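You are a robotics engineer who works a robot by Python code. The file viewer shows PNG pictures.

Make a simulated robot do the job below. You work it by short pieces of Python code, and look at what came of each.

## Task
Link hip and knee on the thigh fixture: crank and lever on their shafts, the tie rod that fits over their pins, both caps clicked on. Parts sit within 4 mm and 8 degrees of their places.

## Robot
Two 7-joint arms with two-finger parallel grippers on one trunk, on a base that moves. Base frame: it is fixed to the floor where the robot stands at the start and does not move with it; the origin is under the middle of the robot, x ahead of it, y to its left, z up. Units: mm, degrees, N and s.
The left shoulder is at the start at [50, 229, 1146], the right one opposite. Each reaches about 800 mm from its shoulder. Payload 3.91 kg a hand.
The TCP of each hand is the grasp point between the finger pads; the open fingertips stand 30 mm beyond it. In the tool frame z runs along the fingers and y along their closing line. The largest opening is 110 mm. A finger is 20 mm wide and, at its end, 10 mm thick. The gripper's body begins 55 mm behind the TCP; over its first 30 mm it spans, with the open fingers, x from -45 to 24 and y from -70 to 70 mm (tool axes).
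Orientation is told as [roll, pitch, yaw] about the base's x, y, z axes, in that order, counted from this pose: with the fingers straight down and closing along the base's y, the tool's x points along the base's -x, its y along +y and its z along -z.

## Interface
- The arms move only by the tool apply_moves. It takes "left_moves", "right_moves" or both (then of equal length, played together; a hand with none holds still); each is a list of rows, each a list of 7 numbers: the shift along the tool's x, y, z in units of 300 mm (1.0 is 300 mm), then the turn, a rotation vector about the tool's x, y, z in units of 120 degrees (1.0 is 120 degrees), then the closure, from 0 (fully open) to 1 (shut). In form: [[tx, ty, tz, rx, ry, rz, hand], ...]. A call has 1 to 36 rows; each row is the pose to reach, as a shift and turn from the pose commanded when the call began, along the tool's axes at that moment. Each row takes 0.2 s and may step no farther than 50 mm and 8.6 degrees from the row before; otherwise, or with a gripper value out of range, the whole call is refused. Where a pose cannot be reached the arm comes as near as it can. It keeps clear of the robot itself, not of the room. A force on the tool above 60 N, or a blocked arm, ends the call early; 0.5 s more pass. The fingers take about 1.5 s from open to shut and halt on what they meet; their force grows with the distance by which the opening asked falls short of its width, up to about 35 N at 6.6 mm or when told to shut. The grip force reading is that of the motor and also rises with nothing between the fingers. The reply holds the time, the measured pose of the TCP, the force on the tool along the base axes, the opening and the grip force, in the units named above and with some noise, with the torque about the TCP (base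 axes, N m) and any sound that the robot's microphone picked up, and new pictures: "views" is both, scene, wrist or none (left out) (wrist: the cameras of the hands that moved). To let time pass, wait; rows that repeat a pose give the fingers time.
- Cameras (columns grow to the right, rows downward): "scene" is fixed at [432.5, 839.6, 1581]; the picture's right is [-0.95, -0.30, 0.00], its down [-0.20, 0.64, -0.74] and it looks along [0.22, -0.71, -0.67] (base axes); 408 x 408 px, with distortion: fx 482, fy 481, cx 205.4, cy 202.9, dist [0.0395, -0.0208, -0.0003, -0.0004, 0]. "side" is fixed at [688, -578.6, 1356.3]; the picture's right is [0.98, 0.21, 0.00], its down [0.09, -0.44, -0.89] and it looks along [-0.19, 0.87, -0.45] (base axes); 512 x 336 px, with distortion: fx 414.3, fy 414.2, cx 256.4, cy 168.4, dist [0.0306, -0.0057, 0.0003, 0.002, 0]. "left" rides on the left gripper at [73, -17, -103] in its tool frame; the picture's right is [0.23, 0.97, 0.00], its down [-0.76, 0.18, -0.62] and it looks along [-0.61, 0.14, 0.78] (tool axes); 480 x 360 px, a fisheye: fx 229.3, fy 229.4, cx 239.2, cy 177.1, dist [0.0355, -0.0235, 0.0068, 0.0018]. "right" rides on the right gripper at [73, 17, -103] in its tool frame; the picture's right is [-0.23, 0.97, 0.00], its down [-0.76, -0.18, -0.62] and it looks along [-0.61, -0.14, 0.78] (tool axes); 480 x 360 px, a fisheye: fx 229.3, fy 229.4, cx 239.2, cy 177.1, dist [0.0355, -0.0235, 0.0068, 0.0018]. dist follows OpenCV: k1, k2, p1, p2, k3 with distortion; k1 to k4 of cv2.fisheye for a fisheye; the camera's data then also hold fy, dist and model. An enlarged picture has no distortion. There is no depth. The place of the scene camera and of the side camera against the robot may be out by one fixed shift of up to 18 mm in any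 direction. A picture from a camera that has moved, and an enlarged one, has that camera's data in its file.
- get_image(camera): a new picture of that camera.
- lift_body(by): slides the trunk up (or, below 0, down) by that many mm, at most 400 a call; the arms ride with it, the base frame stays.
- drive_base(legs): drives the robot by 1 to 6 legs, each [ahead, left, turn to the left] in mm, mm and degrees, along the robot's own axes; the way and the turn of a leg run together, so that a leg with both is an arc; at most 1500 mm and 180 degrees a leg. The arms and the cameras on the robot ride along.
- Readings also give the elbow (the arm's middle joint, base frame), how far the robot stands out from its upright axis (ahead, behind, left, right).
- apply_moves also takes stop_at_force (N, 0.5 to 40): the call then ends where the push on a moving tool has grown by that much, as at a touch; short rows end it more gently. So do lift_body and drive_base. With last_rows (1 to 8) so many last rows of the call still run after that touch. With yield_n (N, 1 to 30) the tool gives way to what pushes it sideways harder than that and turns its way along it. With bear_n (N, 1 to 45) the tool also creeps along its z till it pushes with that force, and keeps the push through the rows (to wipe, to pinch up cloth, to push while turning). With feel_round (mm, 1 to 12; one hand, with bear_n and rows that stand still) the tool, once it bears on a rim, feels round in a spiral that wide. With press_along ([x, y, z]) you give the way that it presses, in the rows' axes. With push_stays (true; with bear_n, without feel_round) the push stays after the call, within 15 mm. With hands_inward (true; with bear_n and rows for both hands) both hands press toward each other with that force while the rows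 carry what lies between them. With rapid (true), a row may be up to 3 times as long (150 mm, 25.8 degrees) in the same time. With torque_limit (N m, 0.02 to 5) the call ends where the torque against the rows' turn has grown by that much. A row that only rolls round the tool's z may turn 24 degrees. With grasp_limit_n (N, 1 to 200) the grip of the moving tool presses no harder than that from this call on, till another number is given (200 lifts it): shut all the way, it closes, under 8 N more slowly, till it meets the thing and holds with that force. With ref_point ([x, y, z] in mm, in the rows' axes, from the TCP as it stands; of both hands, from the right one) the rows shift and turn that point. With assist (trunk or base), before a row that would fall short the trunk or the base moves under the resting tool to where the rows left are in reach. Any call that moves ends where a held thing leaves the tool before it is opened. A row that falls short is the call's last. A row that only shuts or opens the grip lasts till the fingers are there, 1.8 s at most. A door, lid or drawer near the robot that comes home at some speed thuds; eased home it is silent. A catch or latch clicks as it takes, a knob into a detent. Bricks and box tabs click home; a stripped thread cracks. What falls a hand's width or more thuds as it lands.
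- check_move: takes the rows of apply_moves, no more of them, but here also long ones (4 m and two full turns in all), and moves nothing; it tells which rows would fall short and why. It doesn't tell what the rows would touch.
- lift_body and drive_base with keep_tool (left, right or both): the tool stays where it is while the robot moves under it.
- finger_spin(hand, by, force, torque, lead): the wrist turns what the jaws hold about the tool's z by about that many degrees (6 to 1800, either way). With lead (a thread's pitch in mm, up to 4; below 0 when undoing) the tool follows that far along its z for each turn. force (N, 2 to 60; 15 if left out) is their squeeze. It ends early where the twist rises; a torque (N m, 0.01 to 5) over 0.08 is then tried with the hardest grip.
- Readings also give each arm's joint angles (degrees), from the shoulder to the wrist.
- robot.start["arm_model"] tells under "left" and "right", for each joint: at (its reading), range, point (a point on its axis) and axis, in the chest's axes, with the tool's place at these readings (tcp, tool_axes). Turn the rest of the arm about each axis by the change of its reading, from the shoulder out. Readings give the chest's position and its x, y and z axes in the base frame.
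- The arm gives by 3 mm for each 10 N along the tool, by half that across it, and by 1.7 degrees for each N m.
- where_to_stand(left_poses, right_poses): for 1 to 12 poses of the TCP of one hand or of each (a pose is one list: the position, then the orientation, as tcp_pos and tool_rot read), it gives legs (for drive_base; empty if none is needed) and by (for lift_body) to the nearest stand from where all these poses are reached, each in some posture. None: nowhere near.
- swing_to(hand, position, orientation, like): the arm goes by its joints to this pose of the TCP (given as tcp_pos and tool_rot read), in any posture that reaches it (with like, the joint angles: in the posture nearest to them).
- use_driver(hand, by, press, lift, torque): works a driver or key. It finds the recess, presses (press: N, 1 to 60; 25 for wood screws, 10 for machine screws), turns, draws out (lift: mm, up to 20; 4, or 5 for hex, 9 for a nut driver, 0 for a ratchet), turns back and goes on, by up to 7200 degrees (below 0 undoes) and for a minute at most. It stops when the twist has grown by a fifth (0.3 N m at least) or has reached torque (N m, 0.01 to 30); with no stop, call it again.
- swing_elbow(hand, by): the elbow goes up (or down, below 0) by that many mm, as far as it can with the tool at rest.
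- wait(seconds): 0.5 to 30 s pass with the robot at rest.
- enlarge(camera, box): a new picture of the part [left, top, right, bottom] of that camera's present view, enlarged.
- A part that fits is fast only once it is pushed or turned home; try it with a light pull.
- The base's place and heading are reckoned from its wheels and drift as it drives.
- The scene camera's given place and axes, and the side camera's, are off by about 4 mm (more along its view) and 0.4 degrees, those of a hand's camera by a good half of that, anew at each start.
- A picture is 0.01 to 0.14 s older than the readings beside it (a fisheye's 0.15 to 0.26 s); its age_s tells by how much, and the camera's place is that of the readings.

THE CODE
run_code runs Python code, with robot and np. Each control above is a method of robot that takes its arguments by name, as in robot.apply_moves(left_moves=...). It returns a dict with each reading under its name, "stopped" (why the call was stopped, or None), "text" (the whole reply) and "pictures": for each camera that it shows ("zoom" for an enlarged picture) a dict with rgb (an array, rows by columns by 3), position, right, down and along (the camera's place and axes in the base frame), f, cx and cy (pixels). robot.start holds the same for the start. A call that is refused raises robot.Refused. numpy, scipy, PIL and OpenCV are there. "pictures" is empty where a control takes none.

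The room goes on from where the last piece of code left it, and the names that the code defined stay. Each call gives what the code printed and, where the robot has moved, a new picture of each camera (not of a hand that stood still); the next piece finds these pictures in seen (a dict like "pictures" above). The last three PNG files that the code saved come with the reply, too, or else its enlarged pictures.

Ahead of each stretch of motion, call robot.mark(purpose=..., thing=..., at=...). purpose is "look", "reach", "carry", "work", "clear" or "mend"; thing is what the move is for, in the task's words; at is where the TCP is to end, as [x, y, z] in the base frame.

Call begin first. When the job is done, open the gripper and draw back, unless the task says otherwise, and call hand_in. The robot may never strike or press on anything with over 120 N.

Request:
begin()

```text
The code runs in /workdir/runs/start0.
time: 0.0
left_tcp_pos: [342.5, 237.1, 1207.0]
left_tool_rot: [0.0, 0.0, 0.1]
left_force: [-0.6, 0.4, -0.8]
left_wrist_torque: [0.02, 0.01, 0.01]
left_gripper_width: 110.1
left_gripper_force: 0.1
left_joint angles: [-16.6, 133.9, 47.5, 109.2, 137.2, -94.5, 46.3]
left_elbow: [123.6, 438.8, 1358.9]
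right_tcp_pos: [283.4, -54.7, 1213.7]
right_tool_rot: [0.2, 0.0, -0.1]
right_force: [0.0, -0.3, -0.2]
right_wrist_torque: [-0.01, 0.01, 0.0]
right_gripper_width: 109.8
right_gripper_force: 0.1
right_joint angles: [111.8, 20.1, -60.6, 108.5, -55.6, 115.2, -78.0]
right_elbow: [323.1, -322.0, 1264.9]
trunk travel left (down, up): [-366.0, 137.0]
robot x, y, heading: [1.4, -0.8, -0.3]
stands out: [391.0, 295.0, 516.0, 384.0]
chest position: [-0.5, 0.7, 1146.3]
chest axes: [[1.0, 0.0, 0.0], [0.0, 1.0, 0.0], [0.0, 0.0, 1.0]]
at 0 s; pictures: scene, right, left, side
```

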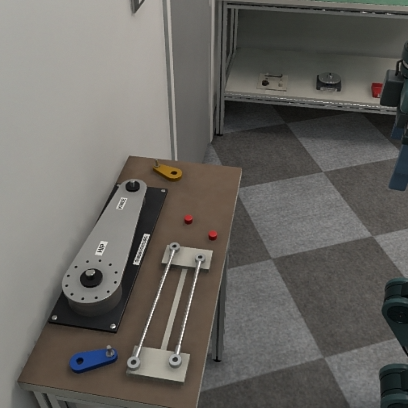

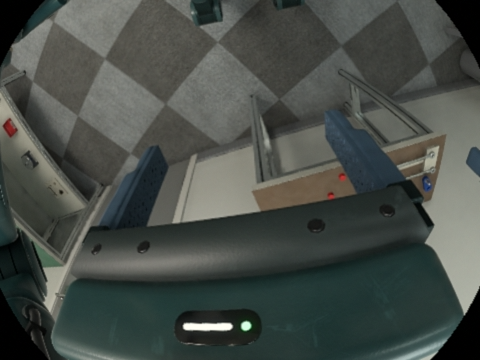

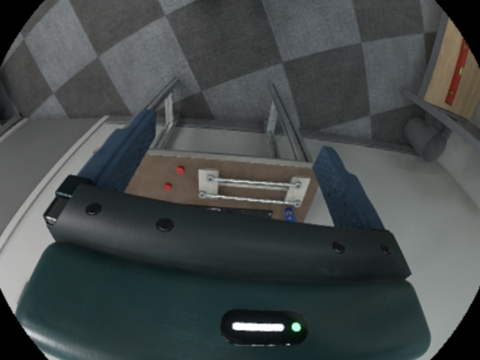

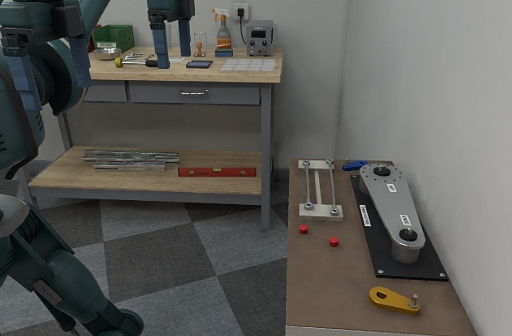

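```python
import numpy as np, cv2
from PIL import Image
print(robot.start.keys())
for k,v in robot.start['pictures'].items():
    print(k, {kk:(vv if kk!='rgb' else vv.shape) for kk,vv in v.items()})
print(robot.start['arm_model'])
def save(p,name,s=1):
    im=Image.fromarray(p['rgb'] if isinstance(p,dict) else p)
    if s!=1: im=im.resize((int(im.width*s),int(im.height*s)),Image.BICUBIC)
    im.save(name)
r=robot.enlarge(camera='scene',box=[10,140,250,400]); print(r['text']); z1=r['pictures']['zoom']; print({kk:(vv if kk!='rgb' else vv.shape) for kk,vv in z1.items()})
r=robot.enlarge(camera='side',box=[280,140,480,336]); z2=r['pictures']['zoom']
```

```text
dict_keys(['stopped', 'text', 'time', 'left_tcp_pos', 'left_tool_rot', 'left_force', 'left_wrist_torque', 'left_gripper_width', 'left_gripper_force', 'left_joint angles', 'left_elbow', 'right_tcp_pos', 'right_tool_rot', 'right_force', 'right_wrist_torque', 'right_gripper_width', 'right_gripper_force', 'right_joint angles', 'right_elbow', 'trunk travel left (down, up)', 'robot x, y, heading', 'stands out', 'chest position', 'chest axes', 'pictures', 'arm_model'])
scene {'position': array([ 432.5,  839.6, 1581. ]), 'right': array([-0.9547, -0.2976,  0.    ]), 'down': array([-0.1988,  0.6379, -0.744 ]), 'along': array([ 0.2214, -0.7103, -0.6682]), 'f': 482.0, 'cx': 205.4, 'cy': 202.9, 'fy': 481.0, 'dist': array([ 0.0395, -0.0208, -0.0003, -0.0004,  0.    ]), 'model': 'radial', 'age_s': 0.019, 'rgb': (408, 408, 3)}
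right {'position': array([ 210.7,  -37.2, 1316.7]), 'right': array([0.2269, 0.9739, 0.0018]), 'down': array([ 0.7619, -0.1787,  0.6225]), 'along': array([ 0.6066, -0.1398, -0.7826]), 'f': 229.3, 'cx': 239.2, 'cy': 177.1, 'fy': 229.4, 'dist': array([ 0.0355, -0.0235,  0.0068,  0.0018]), 'model': 'fisheye', 'age_s': 0.221, 'rgb': (360, 480, 3)}
left {'position': array([ 270.5,  220.4, 1310.6]), 'right': array([-2.298e-01,  9.732e-01, -6.000e-04]), 'down': array([0.76  , 0.1798, 0.6246]), 'along': array([ 0.6079,  0.1431, -0.781 ]), 'f': 229.3, 'cx': 239.2, 'cy': 177.1, 'fy': 229.4, 'dist': array([ 0.0355, -0.0235,  0.0068,  0.0018]), 'model': 'fisheye', 'age_s': 0.212, 'rgb': (360, 480, 3)}
side {'position': array([ 688. , -578.6, 1356.3]), 'right': array([0.978 , 0.2085, 0.    ]), 'down': array([ 0.0933, -0.4376, -0.8943]), 'along': array([-0.1864,  0.8747, -0.4475]), 'f': 414.3, 'cx': 256.4, 'cy': 168.4, 'fy': 414.2, 'dist': array([ 0.0306, -0.0057,  0.0003,  0.002 ,  0.    ]), 'model': 'radial', 'age_s': 0.032, 'rgb': (336, 512, 3)}
{'left': {'at': [-16.57, 133.91, 47.47, 109.22, 137.2, -94.52, 46.33], 'range': [[-66.0, 170.0], [-23.0, 147.0], [-147.0, 147.0], [2.0, 144.0], [-164.0, 164.0], [-115.0, 115.0], [-172.0, 172.0]], 'point': [[50.0, 164.6, 0.0], [50.0, 229.0, 0.0], [68.4, 296.0, 61.8], [127.3, 442.1, 212.4], [202.5, 383.2, 234.7], [343.2, 236.4, 250.9], [343.2, 236.4, 195.9]], 'axis': [[0.0, -1.0, 0.0], [0.9585, 0.0, -0.2852], [-0.1978, -0.7204, -0.6647], [0.5674, 0.4688, -0.6769], [-0.6896, 0.7198, -0.0796], [-0.7221, -0.6918, -0.0004], [-0.0009, 0.0003, 1.0]], 'slides': [False, False, False, False, False, False, False], 'tcp': [343.4, 236.4, 60.9], 'tool_axes': [[-1.0, -0.0018, -0.0009], [-0.0018, 1.0, -0.0003], [0.0009, -0.0003, -1.0]]}, 'right': {'at': [111.83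, 20.07, -60.55, 108.52, -55.63, 115.16, -78.01], 'range': [[-66.0, 170.0], [-23.0, 147.0], [-147.0, 147.0], [2.0, 144.0], [-164.0, 164.0], [-115.0, 115.0], [-172.0, 172.0]], 'point': [[50.0, -164.6, 0.0], [50.0, -229.0, 0.0], [131.1, -260.9, 32.5], [322.2, -319.0, 119.6], [321.4, -235.4, 170.9], [283.2, -55.0, 258.0], [283.2, -54.9, 203.0]], 'axis': [[0.0, -1.0, 0.0], [0.3719, 0.0, -0.9283], [0.8719, -0.3432, 0.3493], [-0.4805, -0.4618, 0.7456], [-0.1871, 0.8846, 0.4272], [-0.9785, -0.2064, -0.0012], [0.0007, 0.0024, -1.0]], 'slides': [False, False, False, False, False, False, False], 'tcp': [283.3, -54.5, 68.0], 'tool_axes': [[-1.0, 0.0014, -0.0007], [0.0014, 1.0, 0.0024], [0.0007, 0.0024, -1.0]]}}
1.57 times; it has an f, cx and cy of its own
{'position': array([ 432.5,  839.6, 1581. ]), 'right': array([-0.9547, -0.2976,  0.    ]), 'down': array([-0.1988,  0.6379, -0.744 ]), 'along': array([ 0.2214, -0.7103, -0.6682]), 'f': 758.2, 'cx': 321.4, 'cy': 99.0, 'age_s': 0.019, 'rgb': (408, 408, 3)}
at 0 s; pictures: 002_zoom.png, 003_zoom.png
```

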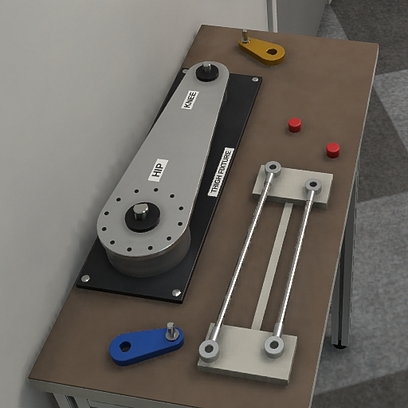

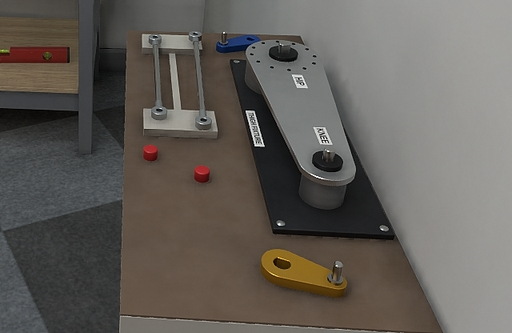

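```python
def zoom(cam,cx,cy,half,name=None,s=2):
    hw=half; hh=half
    if cam=='side': hh=half*336/512
    if cam in('left','right'): hh=half*0.75
    r=robot.enlarge(camera=cam,box=[cx-hw,cy-hh,cx+hw,cy+hh]); z=r['pictures']['zoom']
    if name: save(z,name,s)
    return z
Z={}
Z['s_blue']=zoom('scene',95,358,34)
Z['s_hip']=zoom('scene',92,278,34)
Z['s_knee']=zoom('scene',133,188,34)
Z['s_yel']=zoom('scene',168,172,34)
Z['s_r1']=zoom('scene',155,360,34)
Z['s_r2']=zoom('scene',188,250,34)
def mont(keys,name,cols=2,s=1.5):
    ims=[Z[k]['rgb'] for k in keys]
    rows=[np.hstack(ims[i:i+cols]) for i in range(0,len(ims),cols)]
    save(np.vstack(rows),name,s)
mont(['s_blue','s_hip','s_knee','s_yel'],'a.png')
mont(['s_r1','s_r2'],'b.png')
```

```text
at 0 s; pictures: a.png, b.png
```

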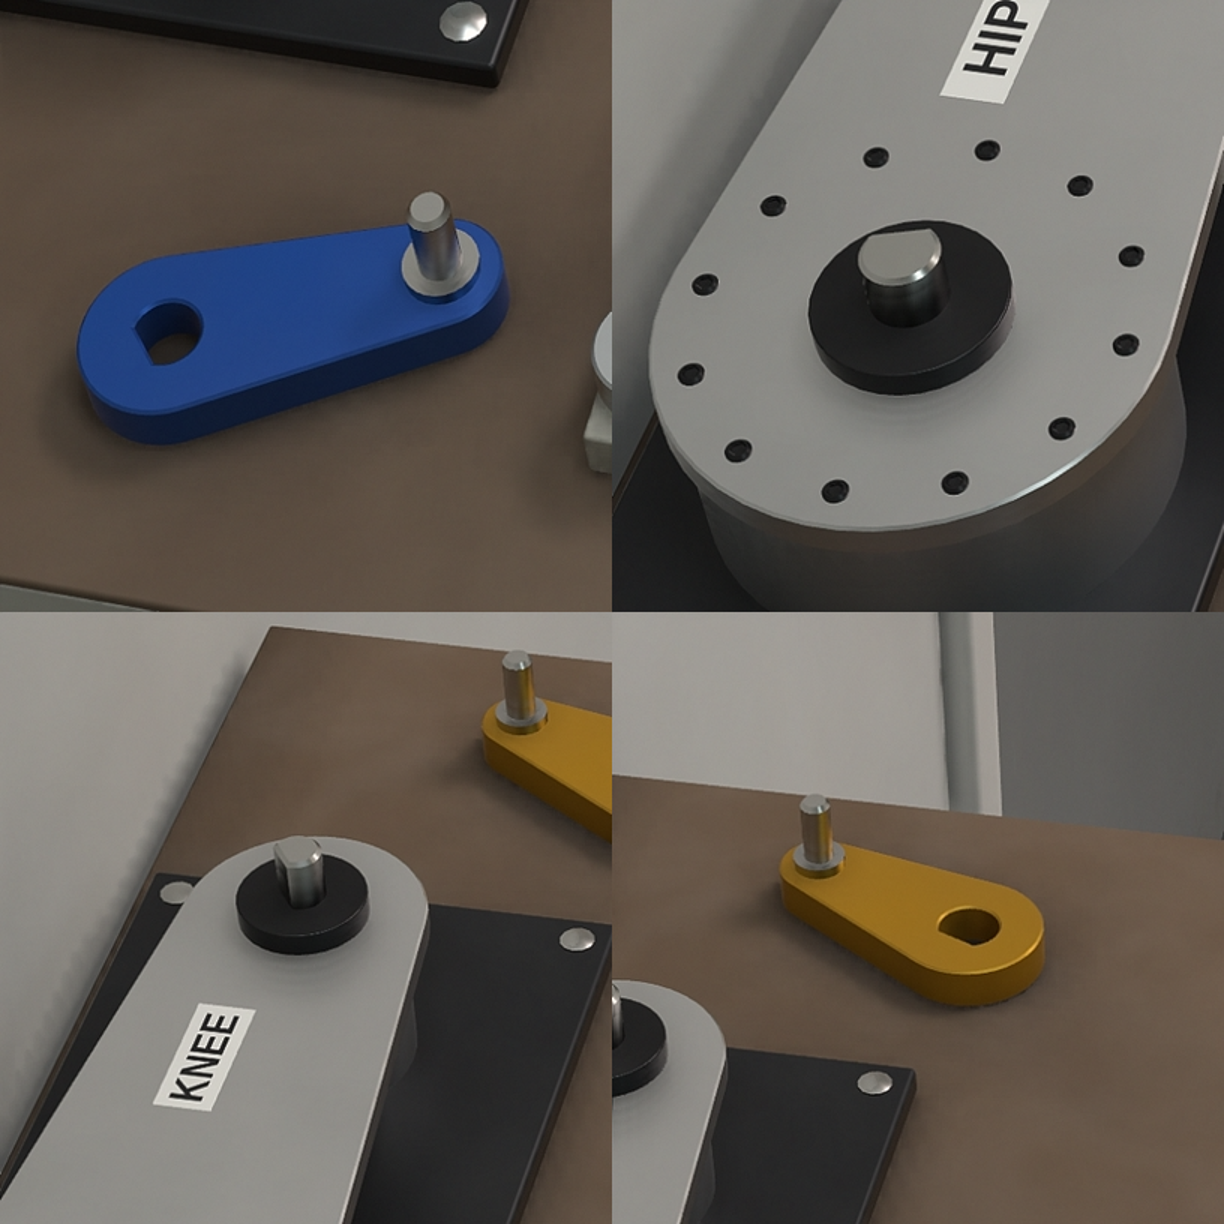

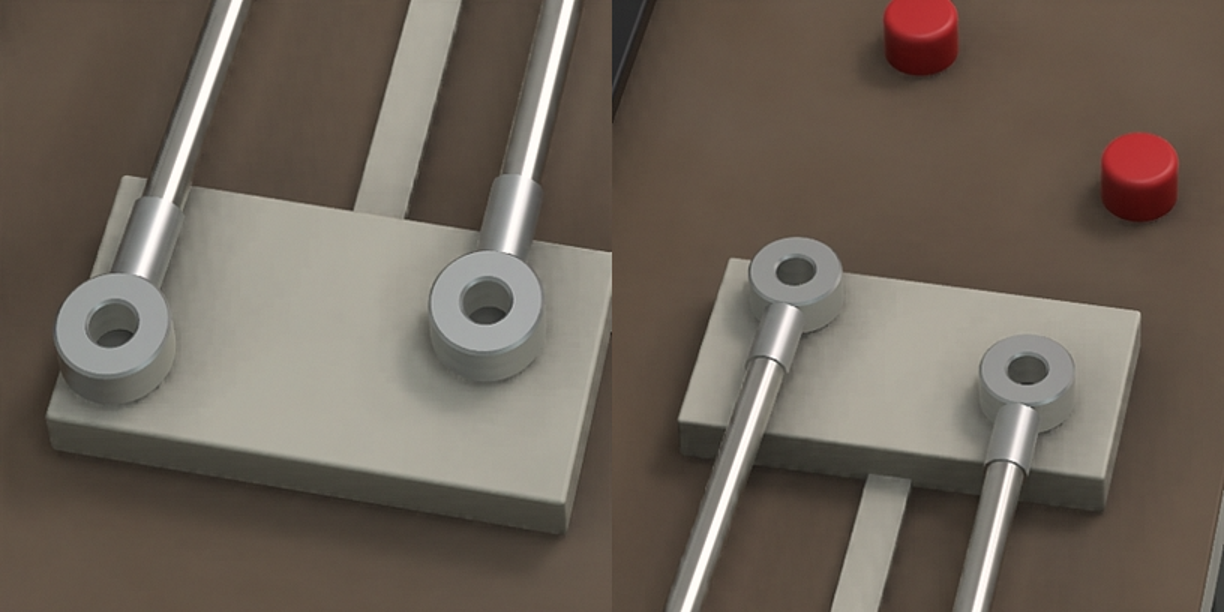

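```python
Z['d_blue']=zoom('side',365,170,43)
Z['d_knee']=zoom('side',407,240,43)
Z['d_yel']=zoom('side',396,299,43)
Z['d_r1']=zoom('side',318,170,43)
Z['d_r2']=zoom('side',320,222,43)
Z['s_caps']=zoom('scene',200,228,34)
mont(['d_blue','d_knee','d_yel','d_r1'],'a.png')
save(Z['d_r2'],'b.png',2); save(Z['s_caps'],'c.png',2)
```

```text
at 0 s; pictures: a.png, b.png, c.png
```

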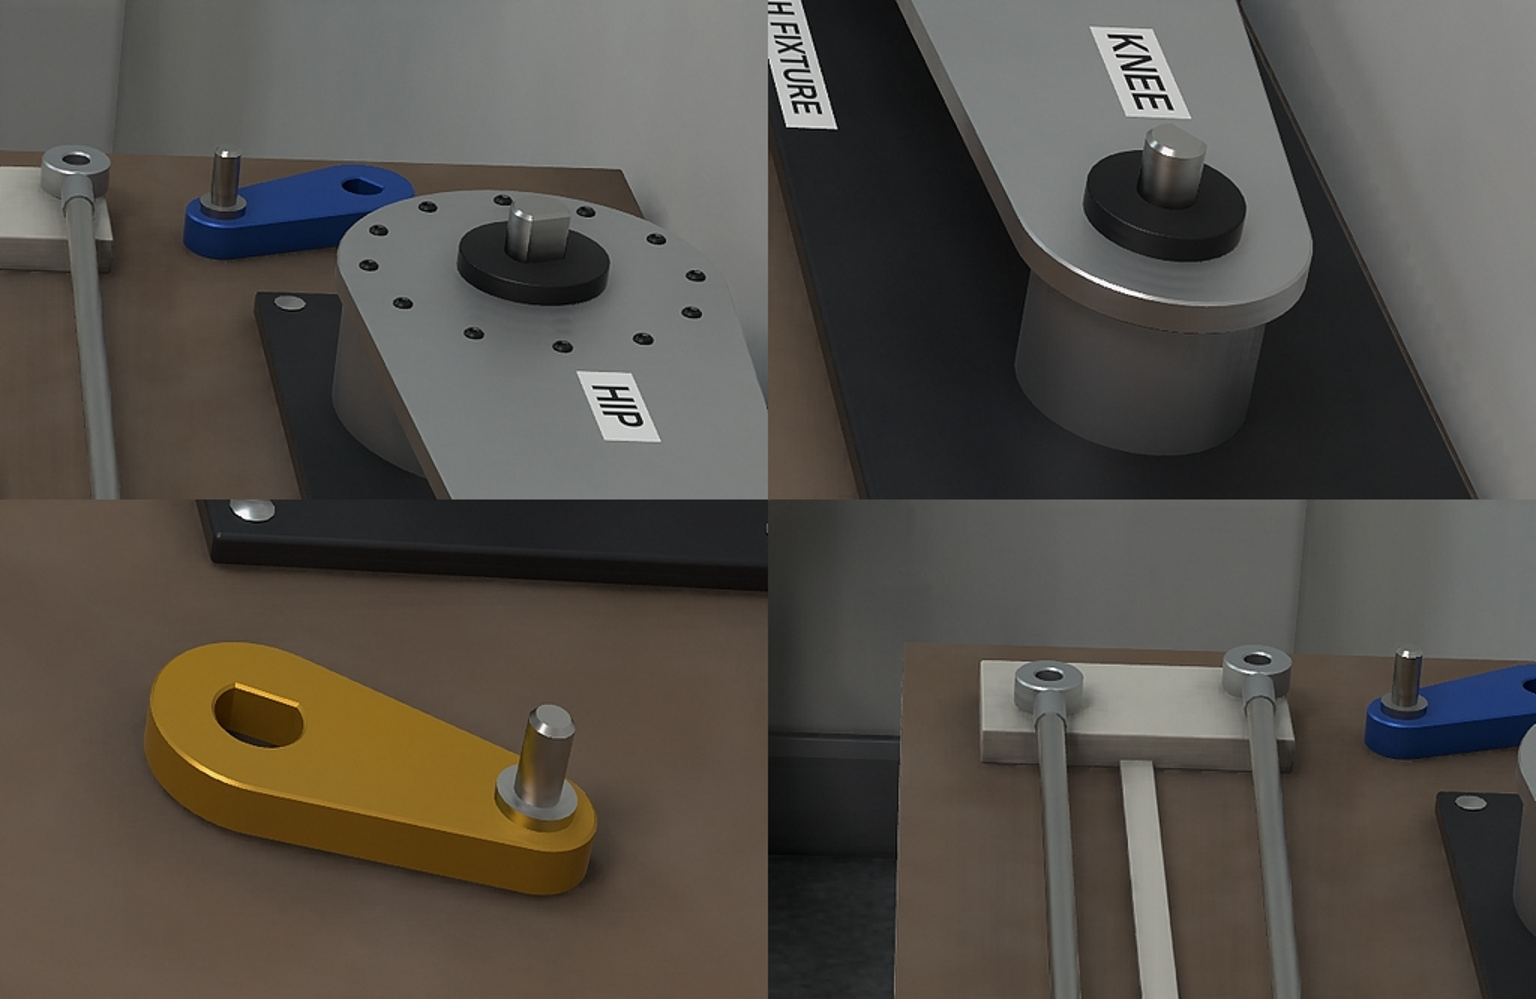

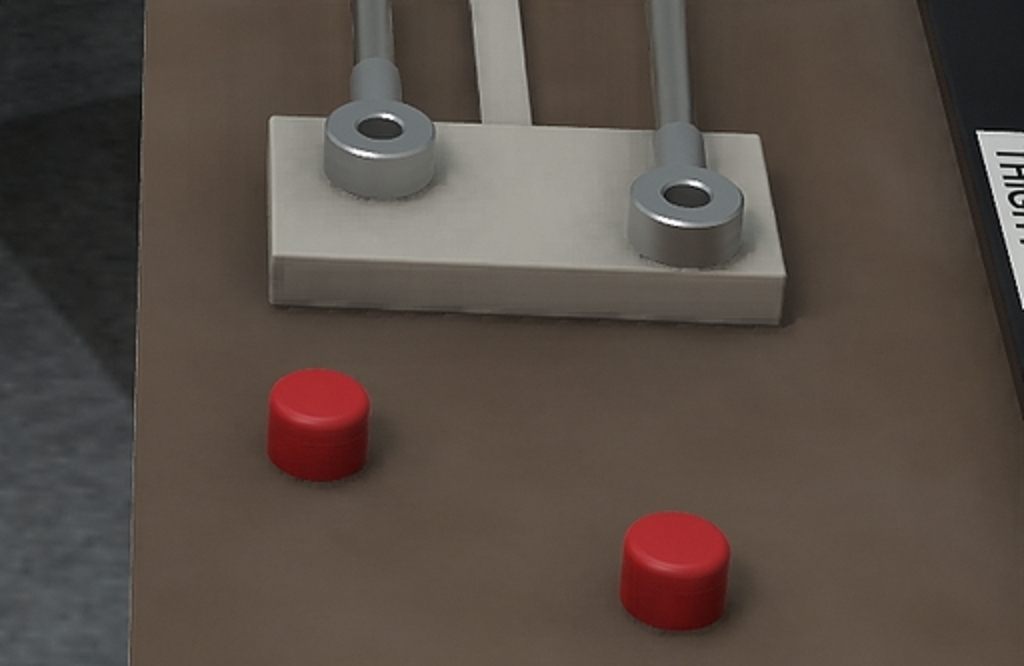

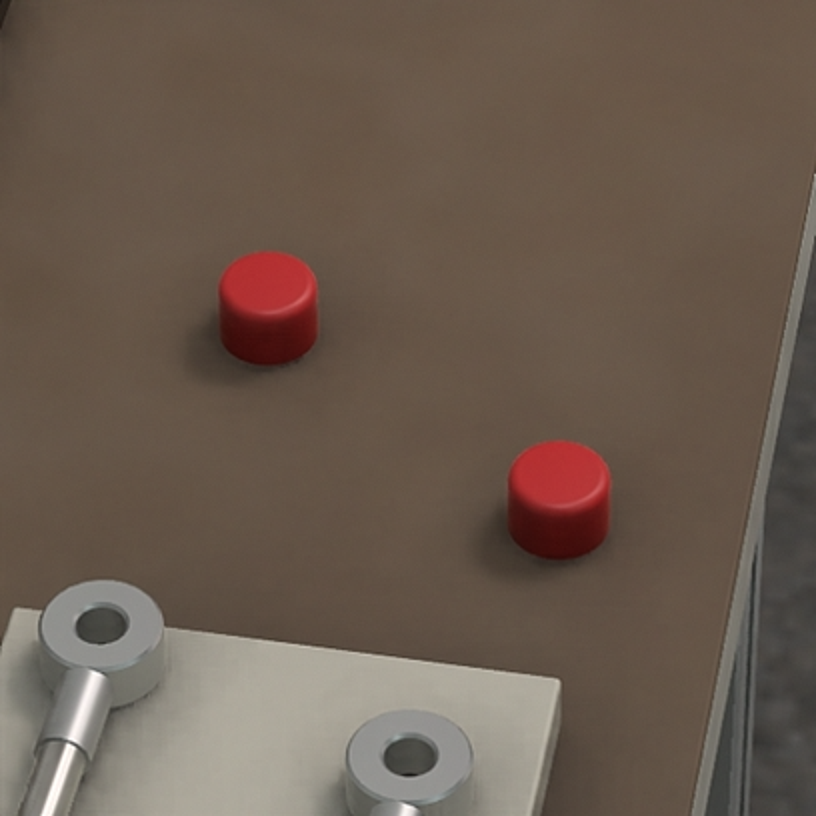

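```python
def ray(p,u,v):
    if 'model' in p:
        K=np.array([[p['f'],0,p['cx']],[0,p['fy'],p['cy']],[0,0,1.]])
        pts=np.array([[[u,v]]],float)
        if p['model']=='fisheye': x,y=cv2.fisheye.undistortPoints(pts,K,np.array(p['dist']))[0,0]
        else: x,y=cv2.undistortPoints(pts,K,np.array(p['dist']))[0,0]
    else:
        x=(u-p['cx'])/p['f']; y=(v-p['cy'])/p['f']
    d=x*p['right']+y*p['down']+p['along']
    return np.array(p['position'],float), d/np.linalg.norm(d)
def proj(p,X):
    X=np.atleast_2d(np.array(X,float))-p['position']
    c=np.stack([X@p['right'],X@p['down'],X@p['along']],1)
    if 'model' in p:
        K=np.array([[p['f'],0,p['cx']],[0,p['fy'],p['cy']],[0,0,1.]])
        if p['model']=='fisheye': return cv2.fisheye.projectPoints(c[None],np.zeros(3),np.zeros(3),K,np.array(p['dist']))[0][0]
        return cv2.projectPoints(c,np.zeros(3),np.zeros(3),K,np.array(p['dist']))[0][:,0]
    return np.stack([p['cx']+p['f']*c[:,0]/c[:,2],p['cy']+p['f']*c[:,1]/c[:,2]],1)
def tri(*rs):
    A=np.zeros((3,3));b=np.zeros(3)
    for o,d in rs:
        M=np.eye(3)-np.outer(d,d);A+=M;b+=M@o
    X=np.linalg.solve(A,b)
    return X,[float(np.linalg.norm(np.cross(X-o,d))) for o,d in rs]
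def onz(p,u,v,z):
    o,d=ray(p,u,v); return o+d*(z-o[2])/d[2]
def R_(k,u,v,s=1.5,ox=0,oy=0): return ray(Z[k],(u-ox+.5)/s-.5,(v-oy+.5)/s-.5)
np.set_printoptions(precision=2,suppress=True,linewidth=160)
pts={
'blue_pin':(R_('s_blue',427,208),R_('d_blue',228,151)),
'blue_hole':(R_('s_blue',167,332),R_('d_blue',362,186)),
'hip':(R_('s_hip',899,252,ox=612),R_('d_blue',539,211)),
'knee':(R_('s_knee',298,851,oy=612),R_('d_knee',1175,139,ox=768)),
'yel_pin':(R_('s_yel',815,803,ox=612,oy=612),R_('d_yel',553,716,oy=500)),
'yel_hole':(R_('s_yel',969,926,ox=612,oy=612),R_('d_yel',258,714,oy=500)),
'rA1':(R_('s_r1',112,323),R_('d_r1',1257,659,ox=768,oy=500)),
'rB1':(R_('s_r1',486,300),R_('d_r1',1049,675,ox=768,oy=500)),
'rA2':(R_('s_r2',795,269,ox=612),R_('d_r2',686,193,s=2)),
'rB2':(R_('s_r2',1027,368,ox=612),R_('d_r2',380,126,s=2)),
'cap1':(R_('s_caps',268,281,s=2),R_('d_r2',677,541,s=2)),
'cap2':(R_('s_caps',559,473,s=2),R_('d_r2',319,395,s=2)),
}
T={}
for k,v in pts.items():
    T[k],e=tri(*v); print(k,T[k],np.round(e,2))
for a,b in [('hip','knee'),('rA1','rA2'),('rB1','rB2'),('blue_pin','blue_hole'),('yel_pin','yel_hole')]:
    print(a,b,np.linalg.norm((T[a]-T[b])[:2]))
print({k:(Z[k]['rgb'].shape,Z[k]['f']) for k in Z})
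```

```text
blue_pin [714.88 473.07 873.07] [1.48 1.48]
blue_hole [757.58 499.91 852.58] [1.69 1.69]
hip [796.98 366.44 912.26] [0.99 0.99]
knee [829.86 106.8  913.06] [1.31 1.31]
yel_pin [829.51 -29.1  874.36] [1.36 1.36]
yel_hole [781.07 -15.82 853.09] [1.27 1.27]
rA1 [668.72 480.65 862.51] [1.65 1.65]
rB1 [605.85 456.18 862.26] [1.79 1.79]
rA2 [693.29 219.56 862.83] [1.49 1.49]
rB2 [634.56 232.16 862.52] [1.72 1.72]
cap1 [696.75 122.45 853.42] [1.47 1.47]
cap2 [632.08 153.54 853.21] [1.55 1.55]
hip knee 261.71591263645877
rA1 rA2 262.24205671125793
rB1 rB2 225.85809624335914
blue_pin blue_hole 50.43696998029486
yel_pin yel_hole 50.2308018358792
{'s_blue': ((408, 408, 3), 2903.9), 's_hip': ((408, 408, 3), 2893.5), 's_knee': ((408, 408, 3), 2890.1), 's_yel': ((408, 408, 3), 2886.8), 's_r1': ((408, 408, 3), 2900.5), 's_r2': ((408, 408, 3), 2890.1), 'd_blue': ((333, 512, 3), 2448.0), 'd_knee': ((333, 512, 3), 2451.5), 'd_yel': ((333, 512, 3), 2451.5), 'd_r1': ((333, 512, 3), 2444.5), 'd_r2': ((333, 512, 3), 2448.0), 's_caps': ((408, 408, 3), 2886.8)}
at 0 s; pictures: none, as the robot has not moved
```

```python
def rect(p,c,half=15,res=400,z=None):
    # top view: image up = +x, image left = +y
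    z=c[2] if z is None else z
    g=(np.arange(res)+.5)/res*2*half-half
    U,V=np.meshgrid(g,g)
    X=np.stack([c[0]-V.ravel(),c[1]-U.ravel(),np.full(U.size,z)],1)
    uv=proj(p,X).reshape(res,res,2).astype(np.float32)
    return cv2.remap(p['rgb'],uv[...,0],uv[...,1],cv2.INTER_CUBIC)
def grid(im,half,step=5):
    im=im.copy(); res=im.shape[0]
    for t in np.arange(-int(half/step)*step,half+.1,step):
        k=int(round((t+half)/(2*half)*res))
        for s in np.arange(-int(half/step)*step,half+.1,step):
            j=int(round((s+half)/(2*half)*res))
            cv2.circle(im,(k,j),1 if (t or s) else 3,(0,255,0),-1)
    return im
row1=[grid(rect(Z[k],T[t],12,384),12) for k,t in [('s_hip','hip'),('s_knee','knee'),('s_blue','blue_hole'),('s_yel','yel_hole')]]
row2=[grid(rect(Z[k],T[t],12,384),12) for k,t in [('d_blue','hip'),('d_knee','knee'),('d_blue','blue_hole'),('d_yel','yel_hole')]]
save(np.vstack([np.hstack(row1),np.hstack(row2)]),'a.png')
```

```text
at 0 s; pictures: a.png
```

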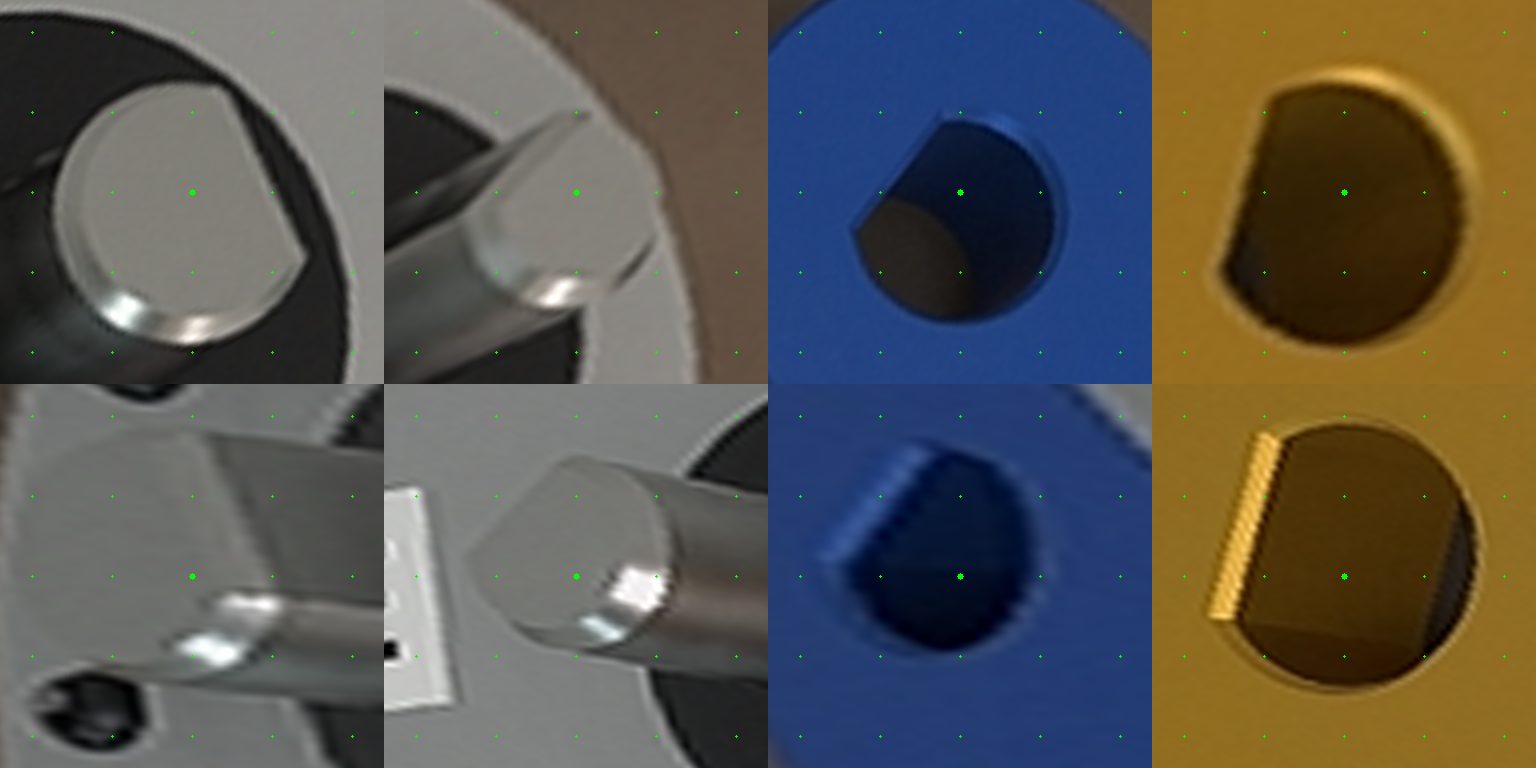

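```python
S=robot.start['pictures']
for nm,uv in dict(backleft=(28,378),backright=(201,25),frontright=(378,43),frontmid=(311,400)).items(): print(nm,onz(z1,*uv,841))
for nm,uv in dict(fl=(127,33),bl=(293,37),fr=(120,316),br=(436,325)).items(): print(nm,onz(z2,*uv,841))
L=[[757,500,872,0,0,32],[830,107,928,0,0,25],[830,107,990,0,0,25],[681,350,885,0,0,95],[768,215,945,0,0,97]]
Rr=[[781,-16,872,0,0,164.7],[797,366,928,0,0,26],[797,366,990,0,0,26],[697,122,873,0,0,0],[632,153,873,0,0,0],[752,344,960,0,0,0],[785,85,960,0,0,0]]
for kw in (dict(left_poses=L,right_poses=Rr),dict(left_poses=L),dict(right_poses=Rr)):
    r=robot.where_to_stand(**kw); print(r)
save(robot.get_image(camera='side')['pictures']['side'],'a.png',2)
save(S['right'],'b.png',2);save(S['left'],'c.png',2)
```

```text
backleft [839.19 556.47 841.  ]
backright [920.05 -61.57 841.  ]
frontright [ 631.38 -101.17  841.  ]
frontmid [551.98 491.72 841.  ]
fl [555.79 506.15 841.  ]
bl [831.34 548.81 841.  ]
fr [ 634.16 -104.28  841.  ]
br [918.28 -54.41 841.  ]
{'stopped': None, 'text': 'legs: [[375.0, 225.0, 0.0]]\nby: 0.0', 'legs': [[375.0, 225.0, 0.0]], 'by': 0.0, 'pictures': {}}
{'stopped': None, 'text': 'legs: [[300.0, 0.0, 0.0]]\nby: 0.0', 'legs': [[300.0, 0.0, 0.0]], 'by': 0.0, 'pictures': {}}
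{'stopped': None, 'text': 'legs: [[300.0, 300.0, 0.0], [0.0, 0.0, 15.0]]\nby: 0.0', 'legs': [[300.0, 300.0, 0.0], [0.0, 0.0, 15.0]], 'by': 0.0, 'pictures': {}}
at 0 s; pictures: scene, side, a.png, b.png, c.png
```

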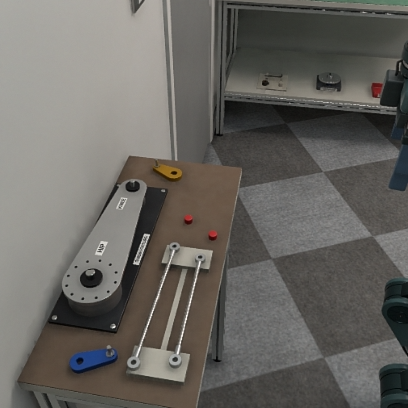

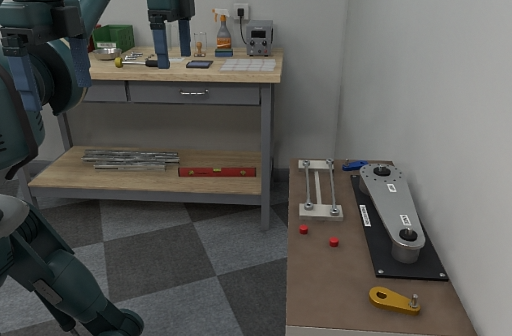

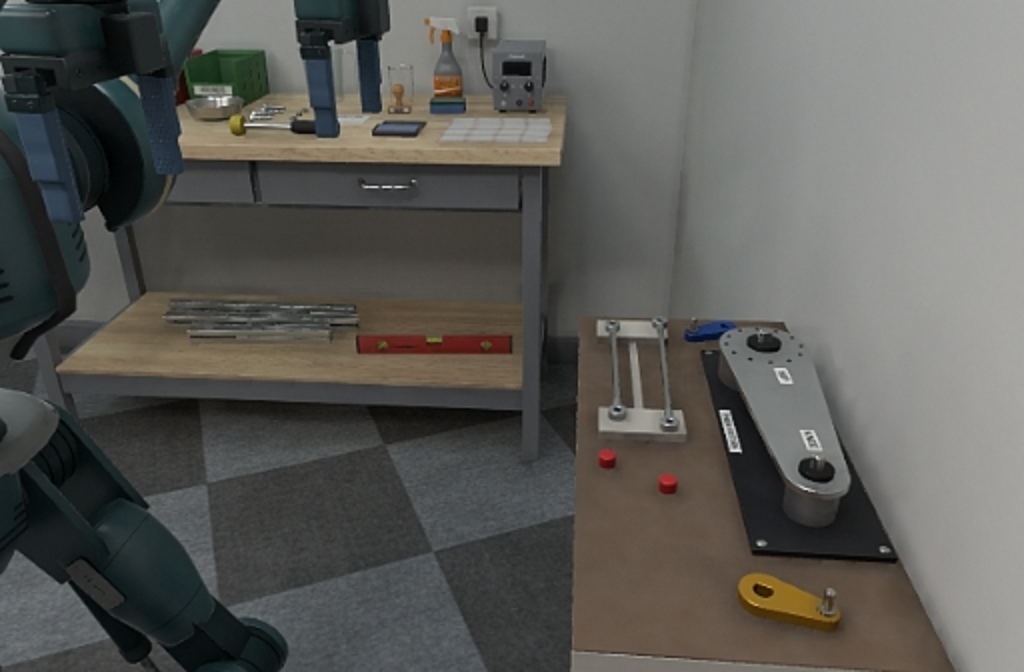

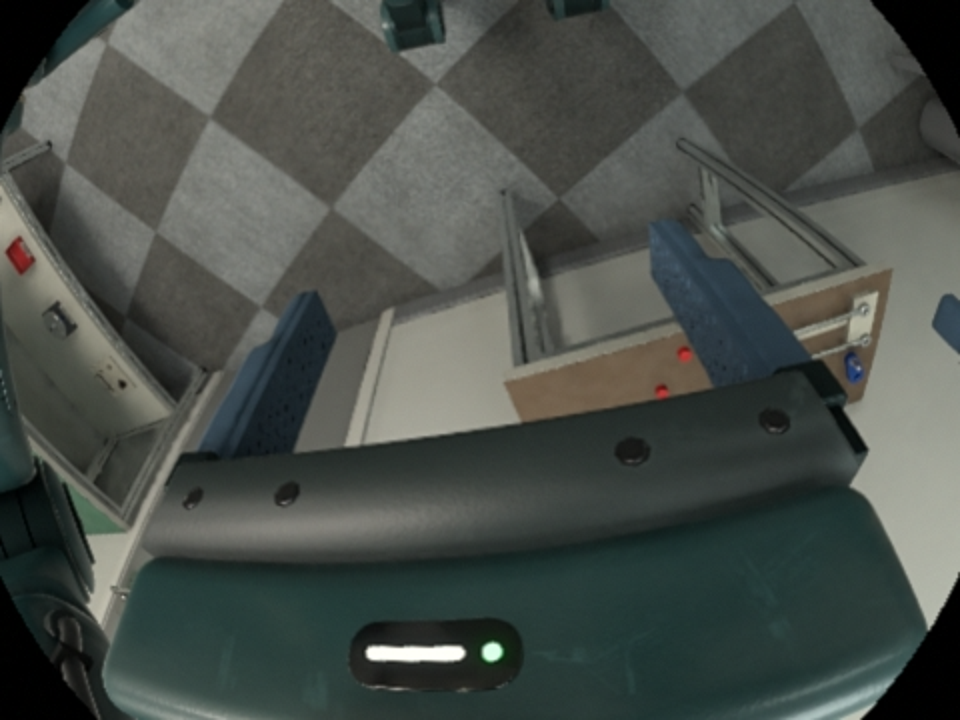

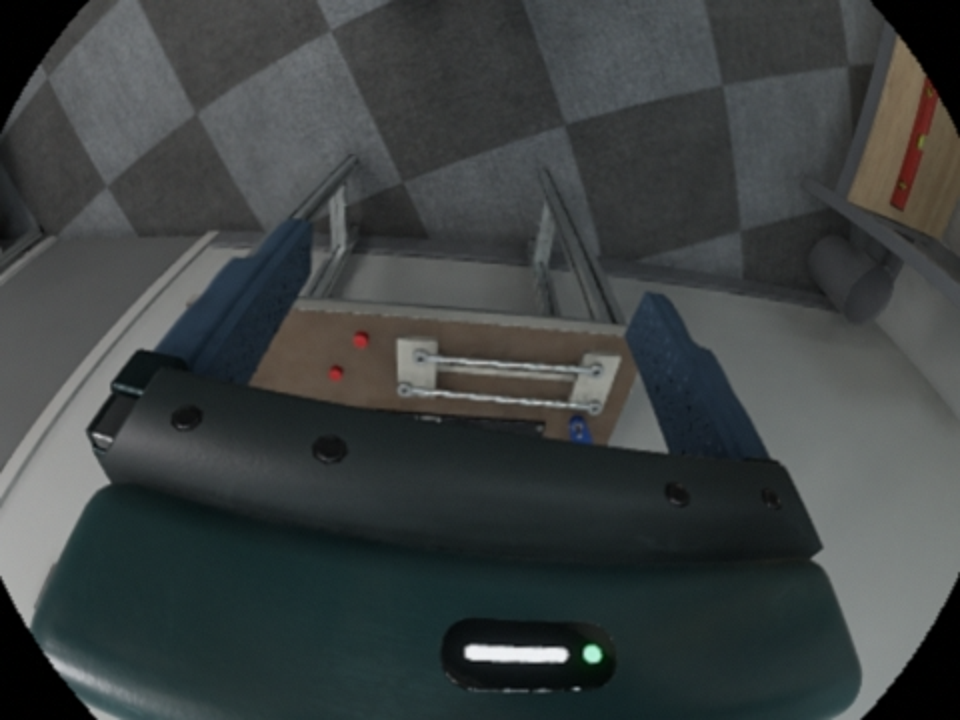

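```python
for nm,c,uv,z in [('wallR1','right',(395,312),0),('wallR2','right',(500,277),0),('wallR3','right',(800,193),0),('wallR4','right',(940,160),0),
   ('wallL1','left',(400,245),0),('wallL2','left',(620,258),0),('wallL3','left',(800,285),0),
   ('legR','right',(503,192),0),('legL','right',(680,143),0),('legR','left',(354,157),0),('legL','left',(543,167),0),
   ('wheelR a','right',(388,52),60),('wheelR b','right',(444,40),60),('wheelL a','right',(552,20),60),('wheelL b','right',(606,8),60)]:
    print(nm,onz(S[c],uv[0]/2,uv[1]/2,z))
print('side knee',tri(ray(S['side'],143,322),ray(S['scene'],385,385)))
print(onz(S['scene'],384,293,100),onz(S['scene'],378,385,100),onz(S['side'],143,322,100))
o,d=ray(S['side'],87,85); print('chest front',[o+d*(y-o[1])/d[1] for y in (-100,0,100,160)])
o,d=ray(S['side'],29,207); print('hip front',[o+d*(y-o[1])/d[1] for y in (-100,0,100,160)])
from scipy.spatial.transform import Rotation as Rot
from scipy.optimize import least_squares
AM=robot.start['arm_model']
R0=np.diag([-1.,1,-1])
def Rtool(rpy): return Rot.from_euler('xyz',rpy,degrees=True).as_matrix()@R0
def fk(h,q,allp=False):
    m=AM[h]; R=np.eye(3); t=np.zeros(3); P=[]
    for i in range(7):
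        a=np.array(m['axis'][i]); a=a/np.linalg.norm(a); p=np.array(m['point'][i])
        P.append(R@p+t)
        Ri=Rot.from_rotvec(a*np.radians(q[i]-m['at'][i])).as_matrix()
        t=t+R@(p-Ri@p); R=R@Ri
    out=(R@np.array(m['tcp'])+t, R@np.array(m['tool_axes']).T)
    return out+(P,) if allp else out
for h in('left','right'):
    m=AM[h]; P=np.array(m['point']); print(np.linalg.norm(P[3]-P[1]),np.linalg.norm(P[5]-P[3]))
    print(fk(h,[0]*7,True))
```

```text
wallR1 [ 983.98 -510.85    0.  ]
wallR2 [ 934.11 -130.83    0.  ]
wallR3 [800.24 947.96   0.  ]
wallR4 [ 697.42 1710.05    0.  ]
wallL1 [919.89 119.85   0.  ]
wallL2 [795.13 816.45   0.  ]
wallL3 [ 679.   1577.25    0.  ]
legR [652.11 -62.9    0.  ]
legL [589.55 490.14   0.  ]
legR [662.56 -57.71   0.  ]
legL [575.73 483.03   0.  ]
wheelR a [ 175.58 -262.82   60.  ]
wheelR b [ 184.59 -117.3    60.  ]
wheelL a [189.   158.94  60.  ]
wheelL b [175.33 302.88  60.  ]
side knee (array([202.35, 166.  , 475.46]), [10.213584463126452, 10.213584463126521])
[ 125.14 -447.4   100.  ] [131.92 -61.46 100.  ] [ 11.34 482.34 100.  ]
chest front [array([ 358.74, -100.  , 1210.05]), array([ 289.94,    0.  , 1179.49]), array([ 221.15,  100.  , 1148.93]), array([ 179.87,  160.  , 1130.59])]
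hip front [array([ 215.27, -100.  , 1004.07]), array([116.5 ,   0.  , 930.47]), array([ 17.72, 100.  , 856.88]), array([-41.54, 160.  , 812.72])]
310.64555364595196 300.6784827685546
(array([  50.06,  229.15, -800.01]), array([[-1., -0.,  0.],
       [-0.,  1.,  0.],
       [-0.,  0., -1.]]), [array([ 50. , 164.6,   0. ]), array([ 50., 229.,   0.]), array([ 50.01, 228.99, -92.99]), array([  70.02,  229.02, -310.  ]), array([  50.03,  229.06, -406.03]), array([  50.01,  229.12, -610.01]), array([  49.97,  229.1 , -665.01])])
310.63966263180237 300.61862883061656
(array([  49.96, -228.98, -799.94]), array([[-1.,  0., -0.],
       [ 0.,  1., -0.],
       [ 0., -0., -1.]]), [array([  50. , -164.6,    0. ]), array([  50., -229.,    0.]), array([  50.01, -228.98,  -93.01]), array([  70.01, -228.94, -309.99]), array([  49.94, -228.97, -406.01]), array([  49.94, -229.01, -609.94]), array([  49.96, -229.05, -664.94])])
at 0 s; pictures: none, as the robot has not moved
```

```python
Z['w1']=zoom('left',225,125,80,'a.png',2.5)
Z['g1']=zoom('side',100,66,100,'b.png',2.5)
Z['w2']=zoom('scene',40,368,40,'c.png',2)
```

```text
at 0 s; pictures: a.png, b.png, c.png
```

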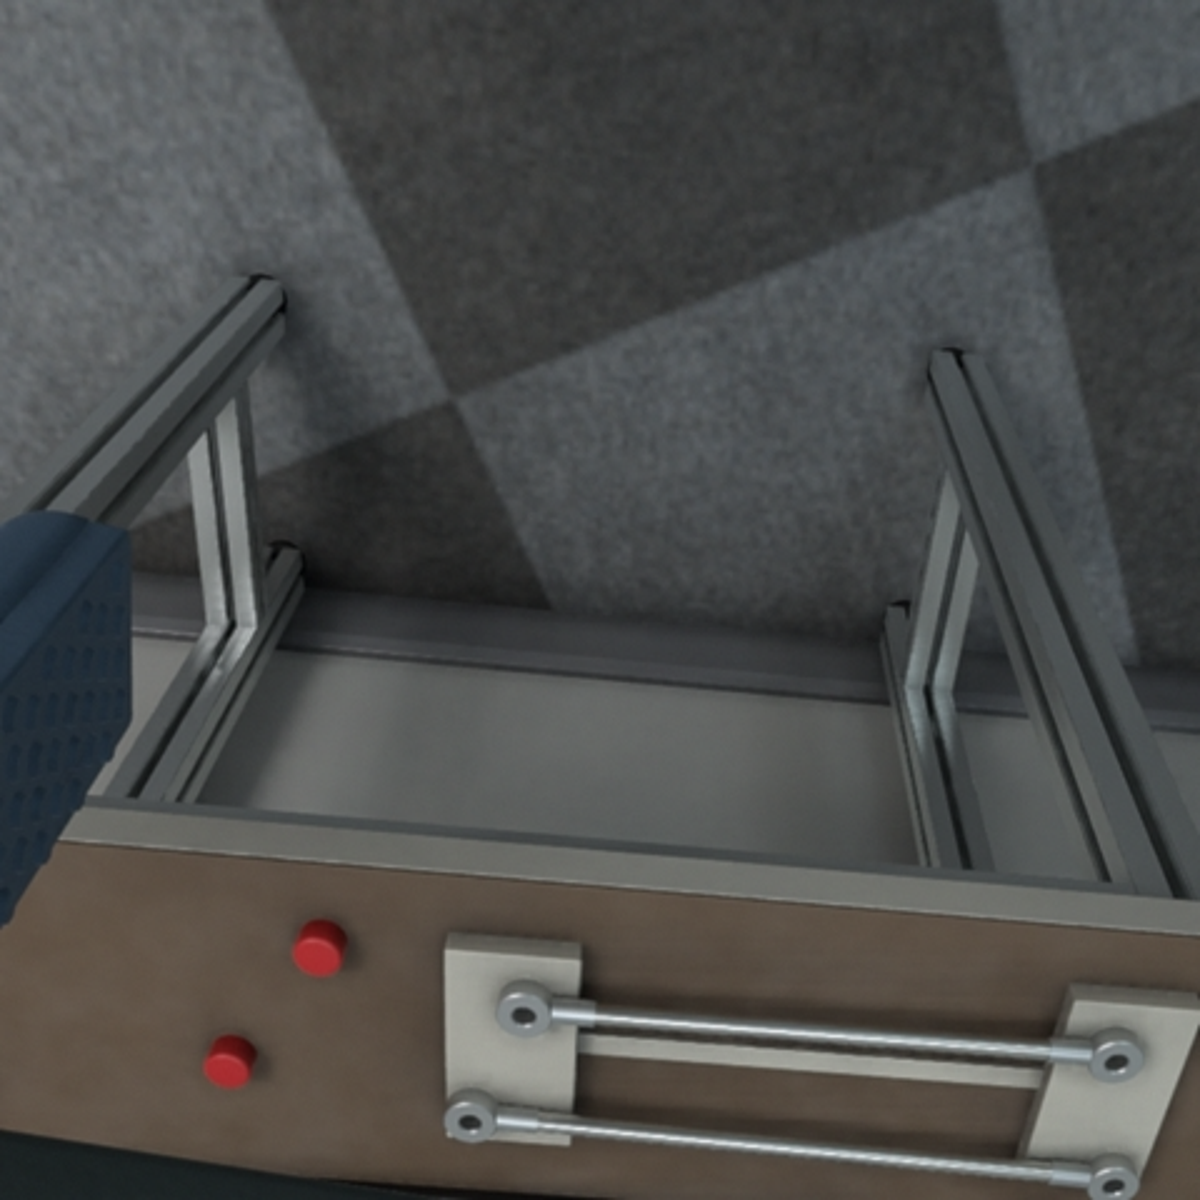

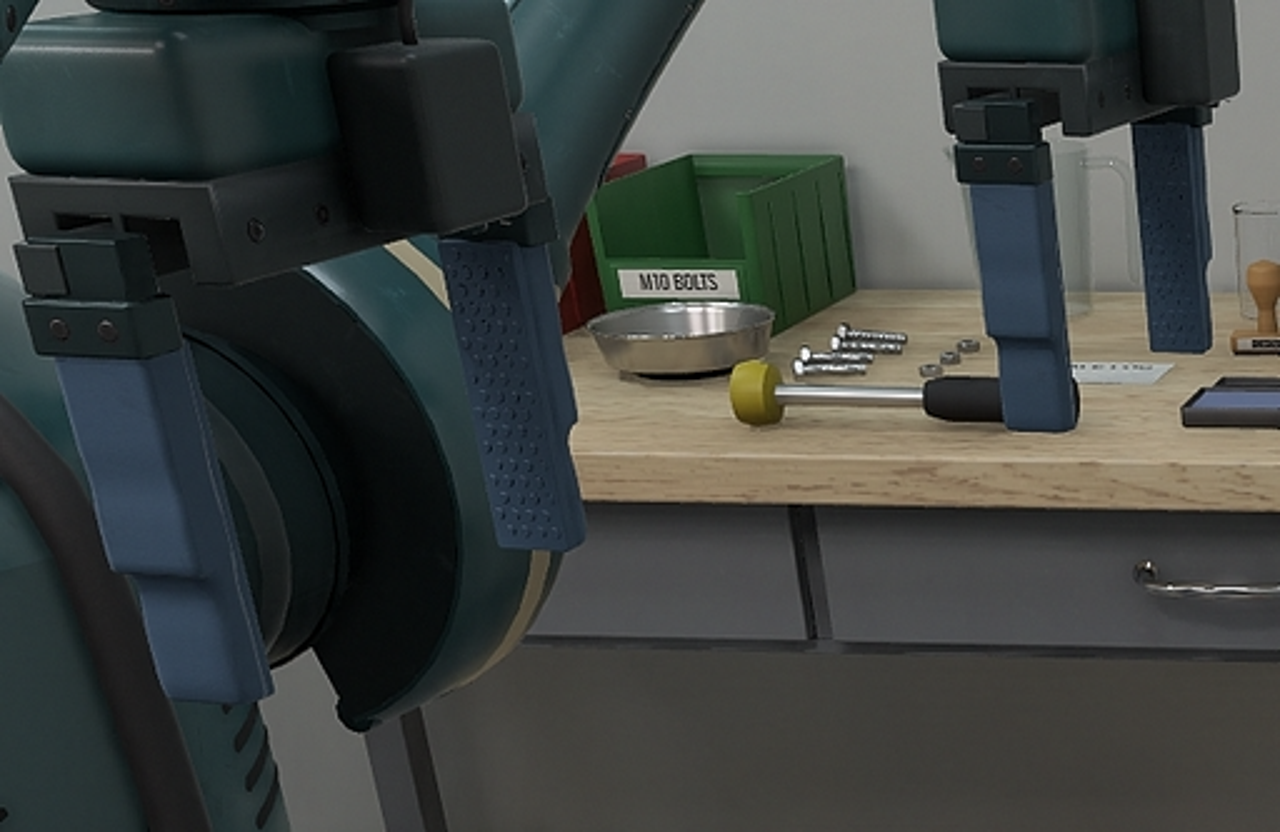

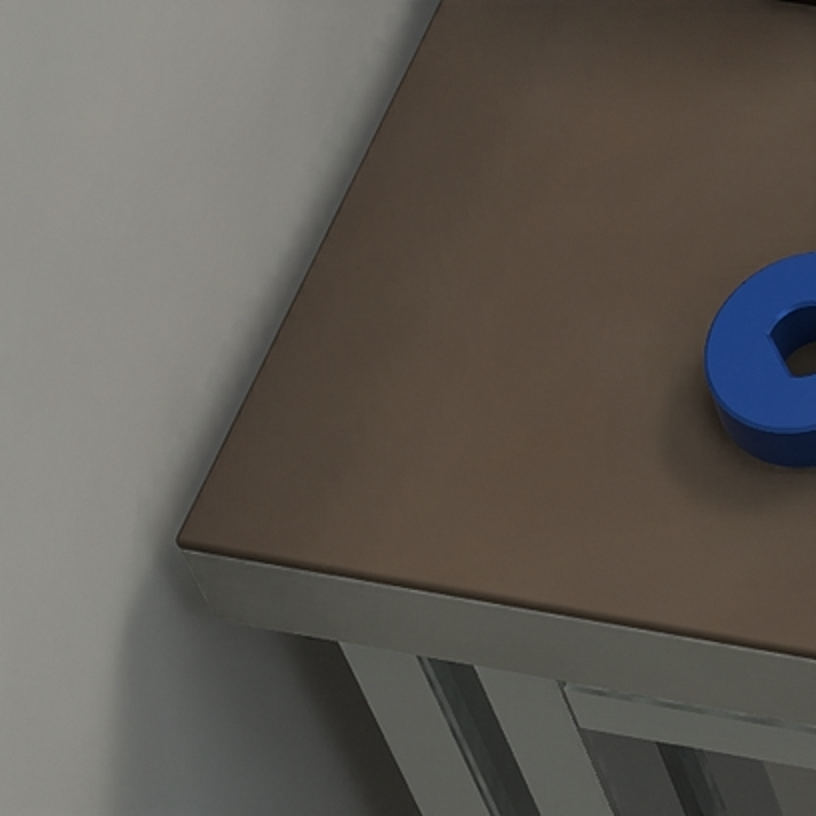

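```python
def px(u,v,s): return (u+.5)/s-.5,(v+.5)/s-.5
w=Z['w1']; print(w['rgb'].shape)
n=np.array([np.cos(np.radians(7.4)),np.sin(np.radians(7.4)),0])
for nm,uv,z in [('base1',(552,609),0),('base2',(1135,664),0),('base3',(170,577),0),('frontfootR',(260,274),5),('backfootR',(283,541),5),('frontfootL',(950,347),5),('backfootL',(898,600),5)]:
    X=onz(w,*px(*uv,2.5),z); print(nm,X,X@n)
print('table front/back',np.array([632,-102,0])@n,np.array([919,-58,0])@n,'hip',T['hip']@n,'knee',T['knee']@n)
for k,uv in dict(cap2=(318,953),cap1=(227,1066),rB2=(523,1016),rA2=(469,1122),rB1=(1116,1061),rA1=(1114,1185)).items():
    o,d=ray(w,*px(*uv,2.5)); X=o+d*((T[k]-o)@d); print(k,X-T[k],onz(w,*px(*uv,2.5),T[k][2])-T[k])
Z['w3']=zoom('right',385,175,65,'a.png',2.5)
```

```text
(480, 480, 3)
base1 [880.8 209.5   0. ] 900.4459953305709
base2 [809.21 750.61   0.  ] 899.1416544519166
base3 [ 929.8  -131.29   -0.  ] 905.150960025113
frontfootR [651.78 -63.17   5.  ] 638.2110553831728
backfootR [870.  -32.9   5. ] 858.5134809369813
frontfootL [578.21 489.09   5.  ] 636.3901766411402
backfootL [797.57 513.98   5.  ] 857.123692061635
table front/back 613.5990237752017 903.8756536285614 hip 837.5390706879289 knee 836.7053616389244
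cap2 [4.63 0.54 3.66] [7.58 0.01 0.  ]
cap1 [4.32 0.64 3.97] [ 8.09 -0.21  0.  ]
rB2 [5.84 0.68 4.89] [9.92 0.82 0.  ]
rA2 [5.51 0.66 5.34] [10.68  0.66  0.  ]
rB1 [4.37 2.76 4.83] [8.07 5.36 0.  ]
rA1 [4.18 3.26 5.74] [9.4  6.67 0.  ]
at 0 s; pictures: a.png
```

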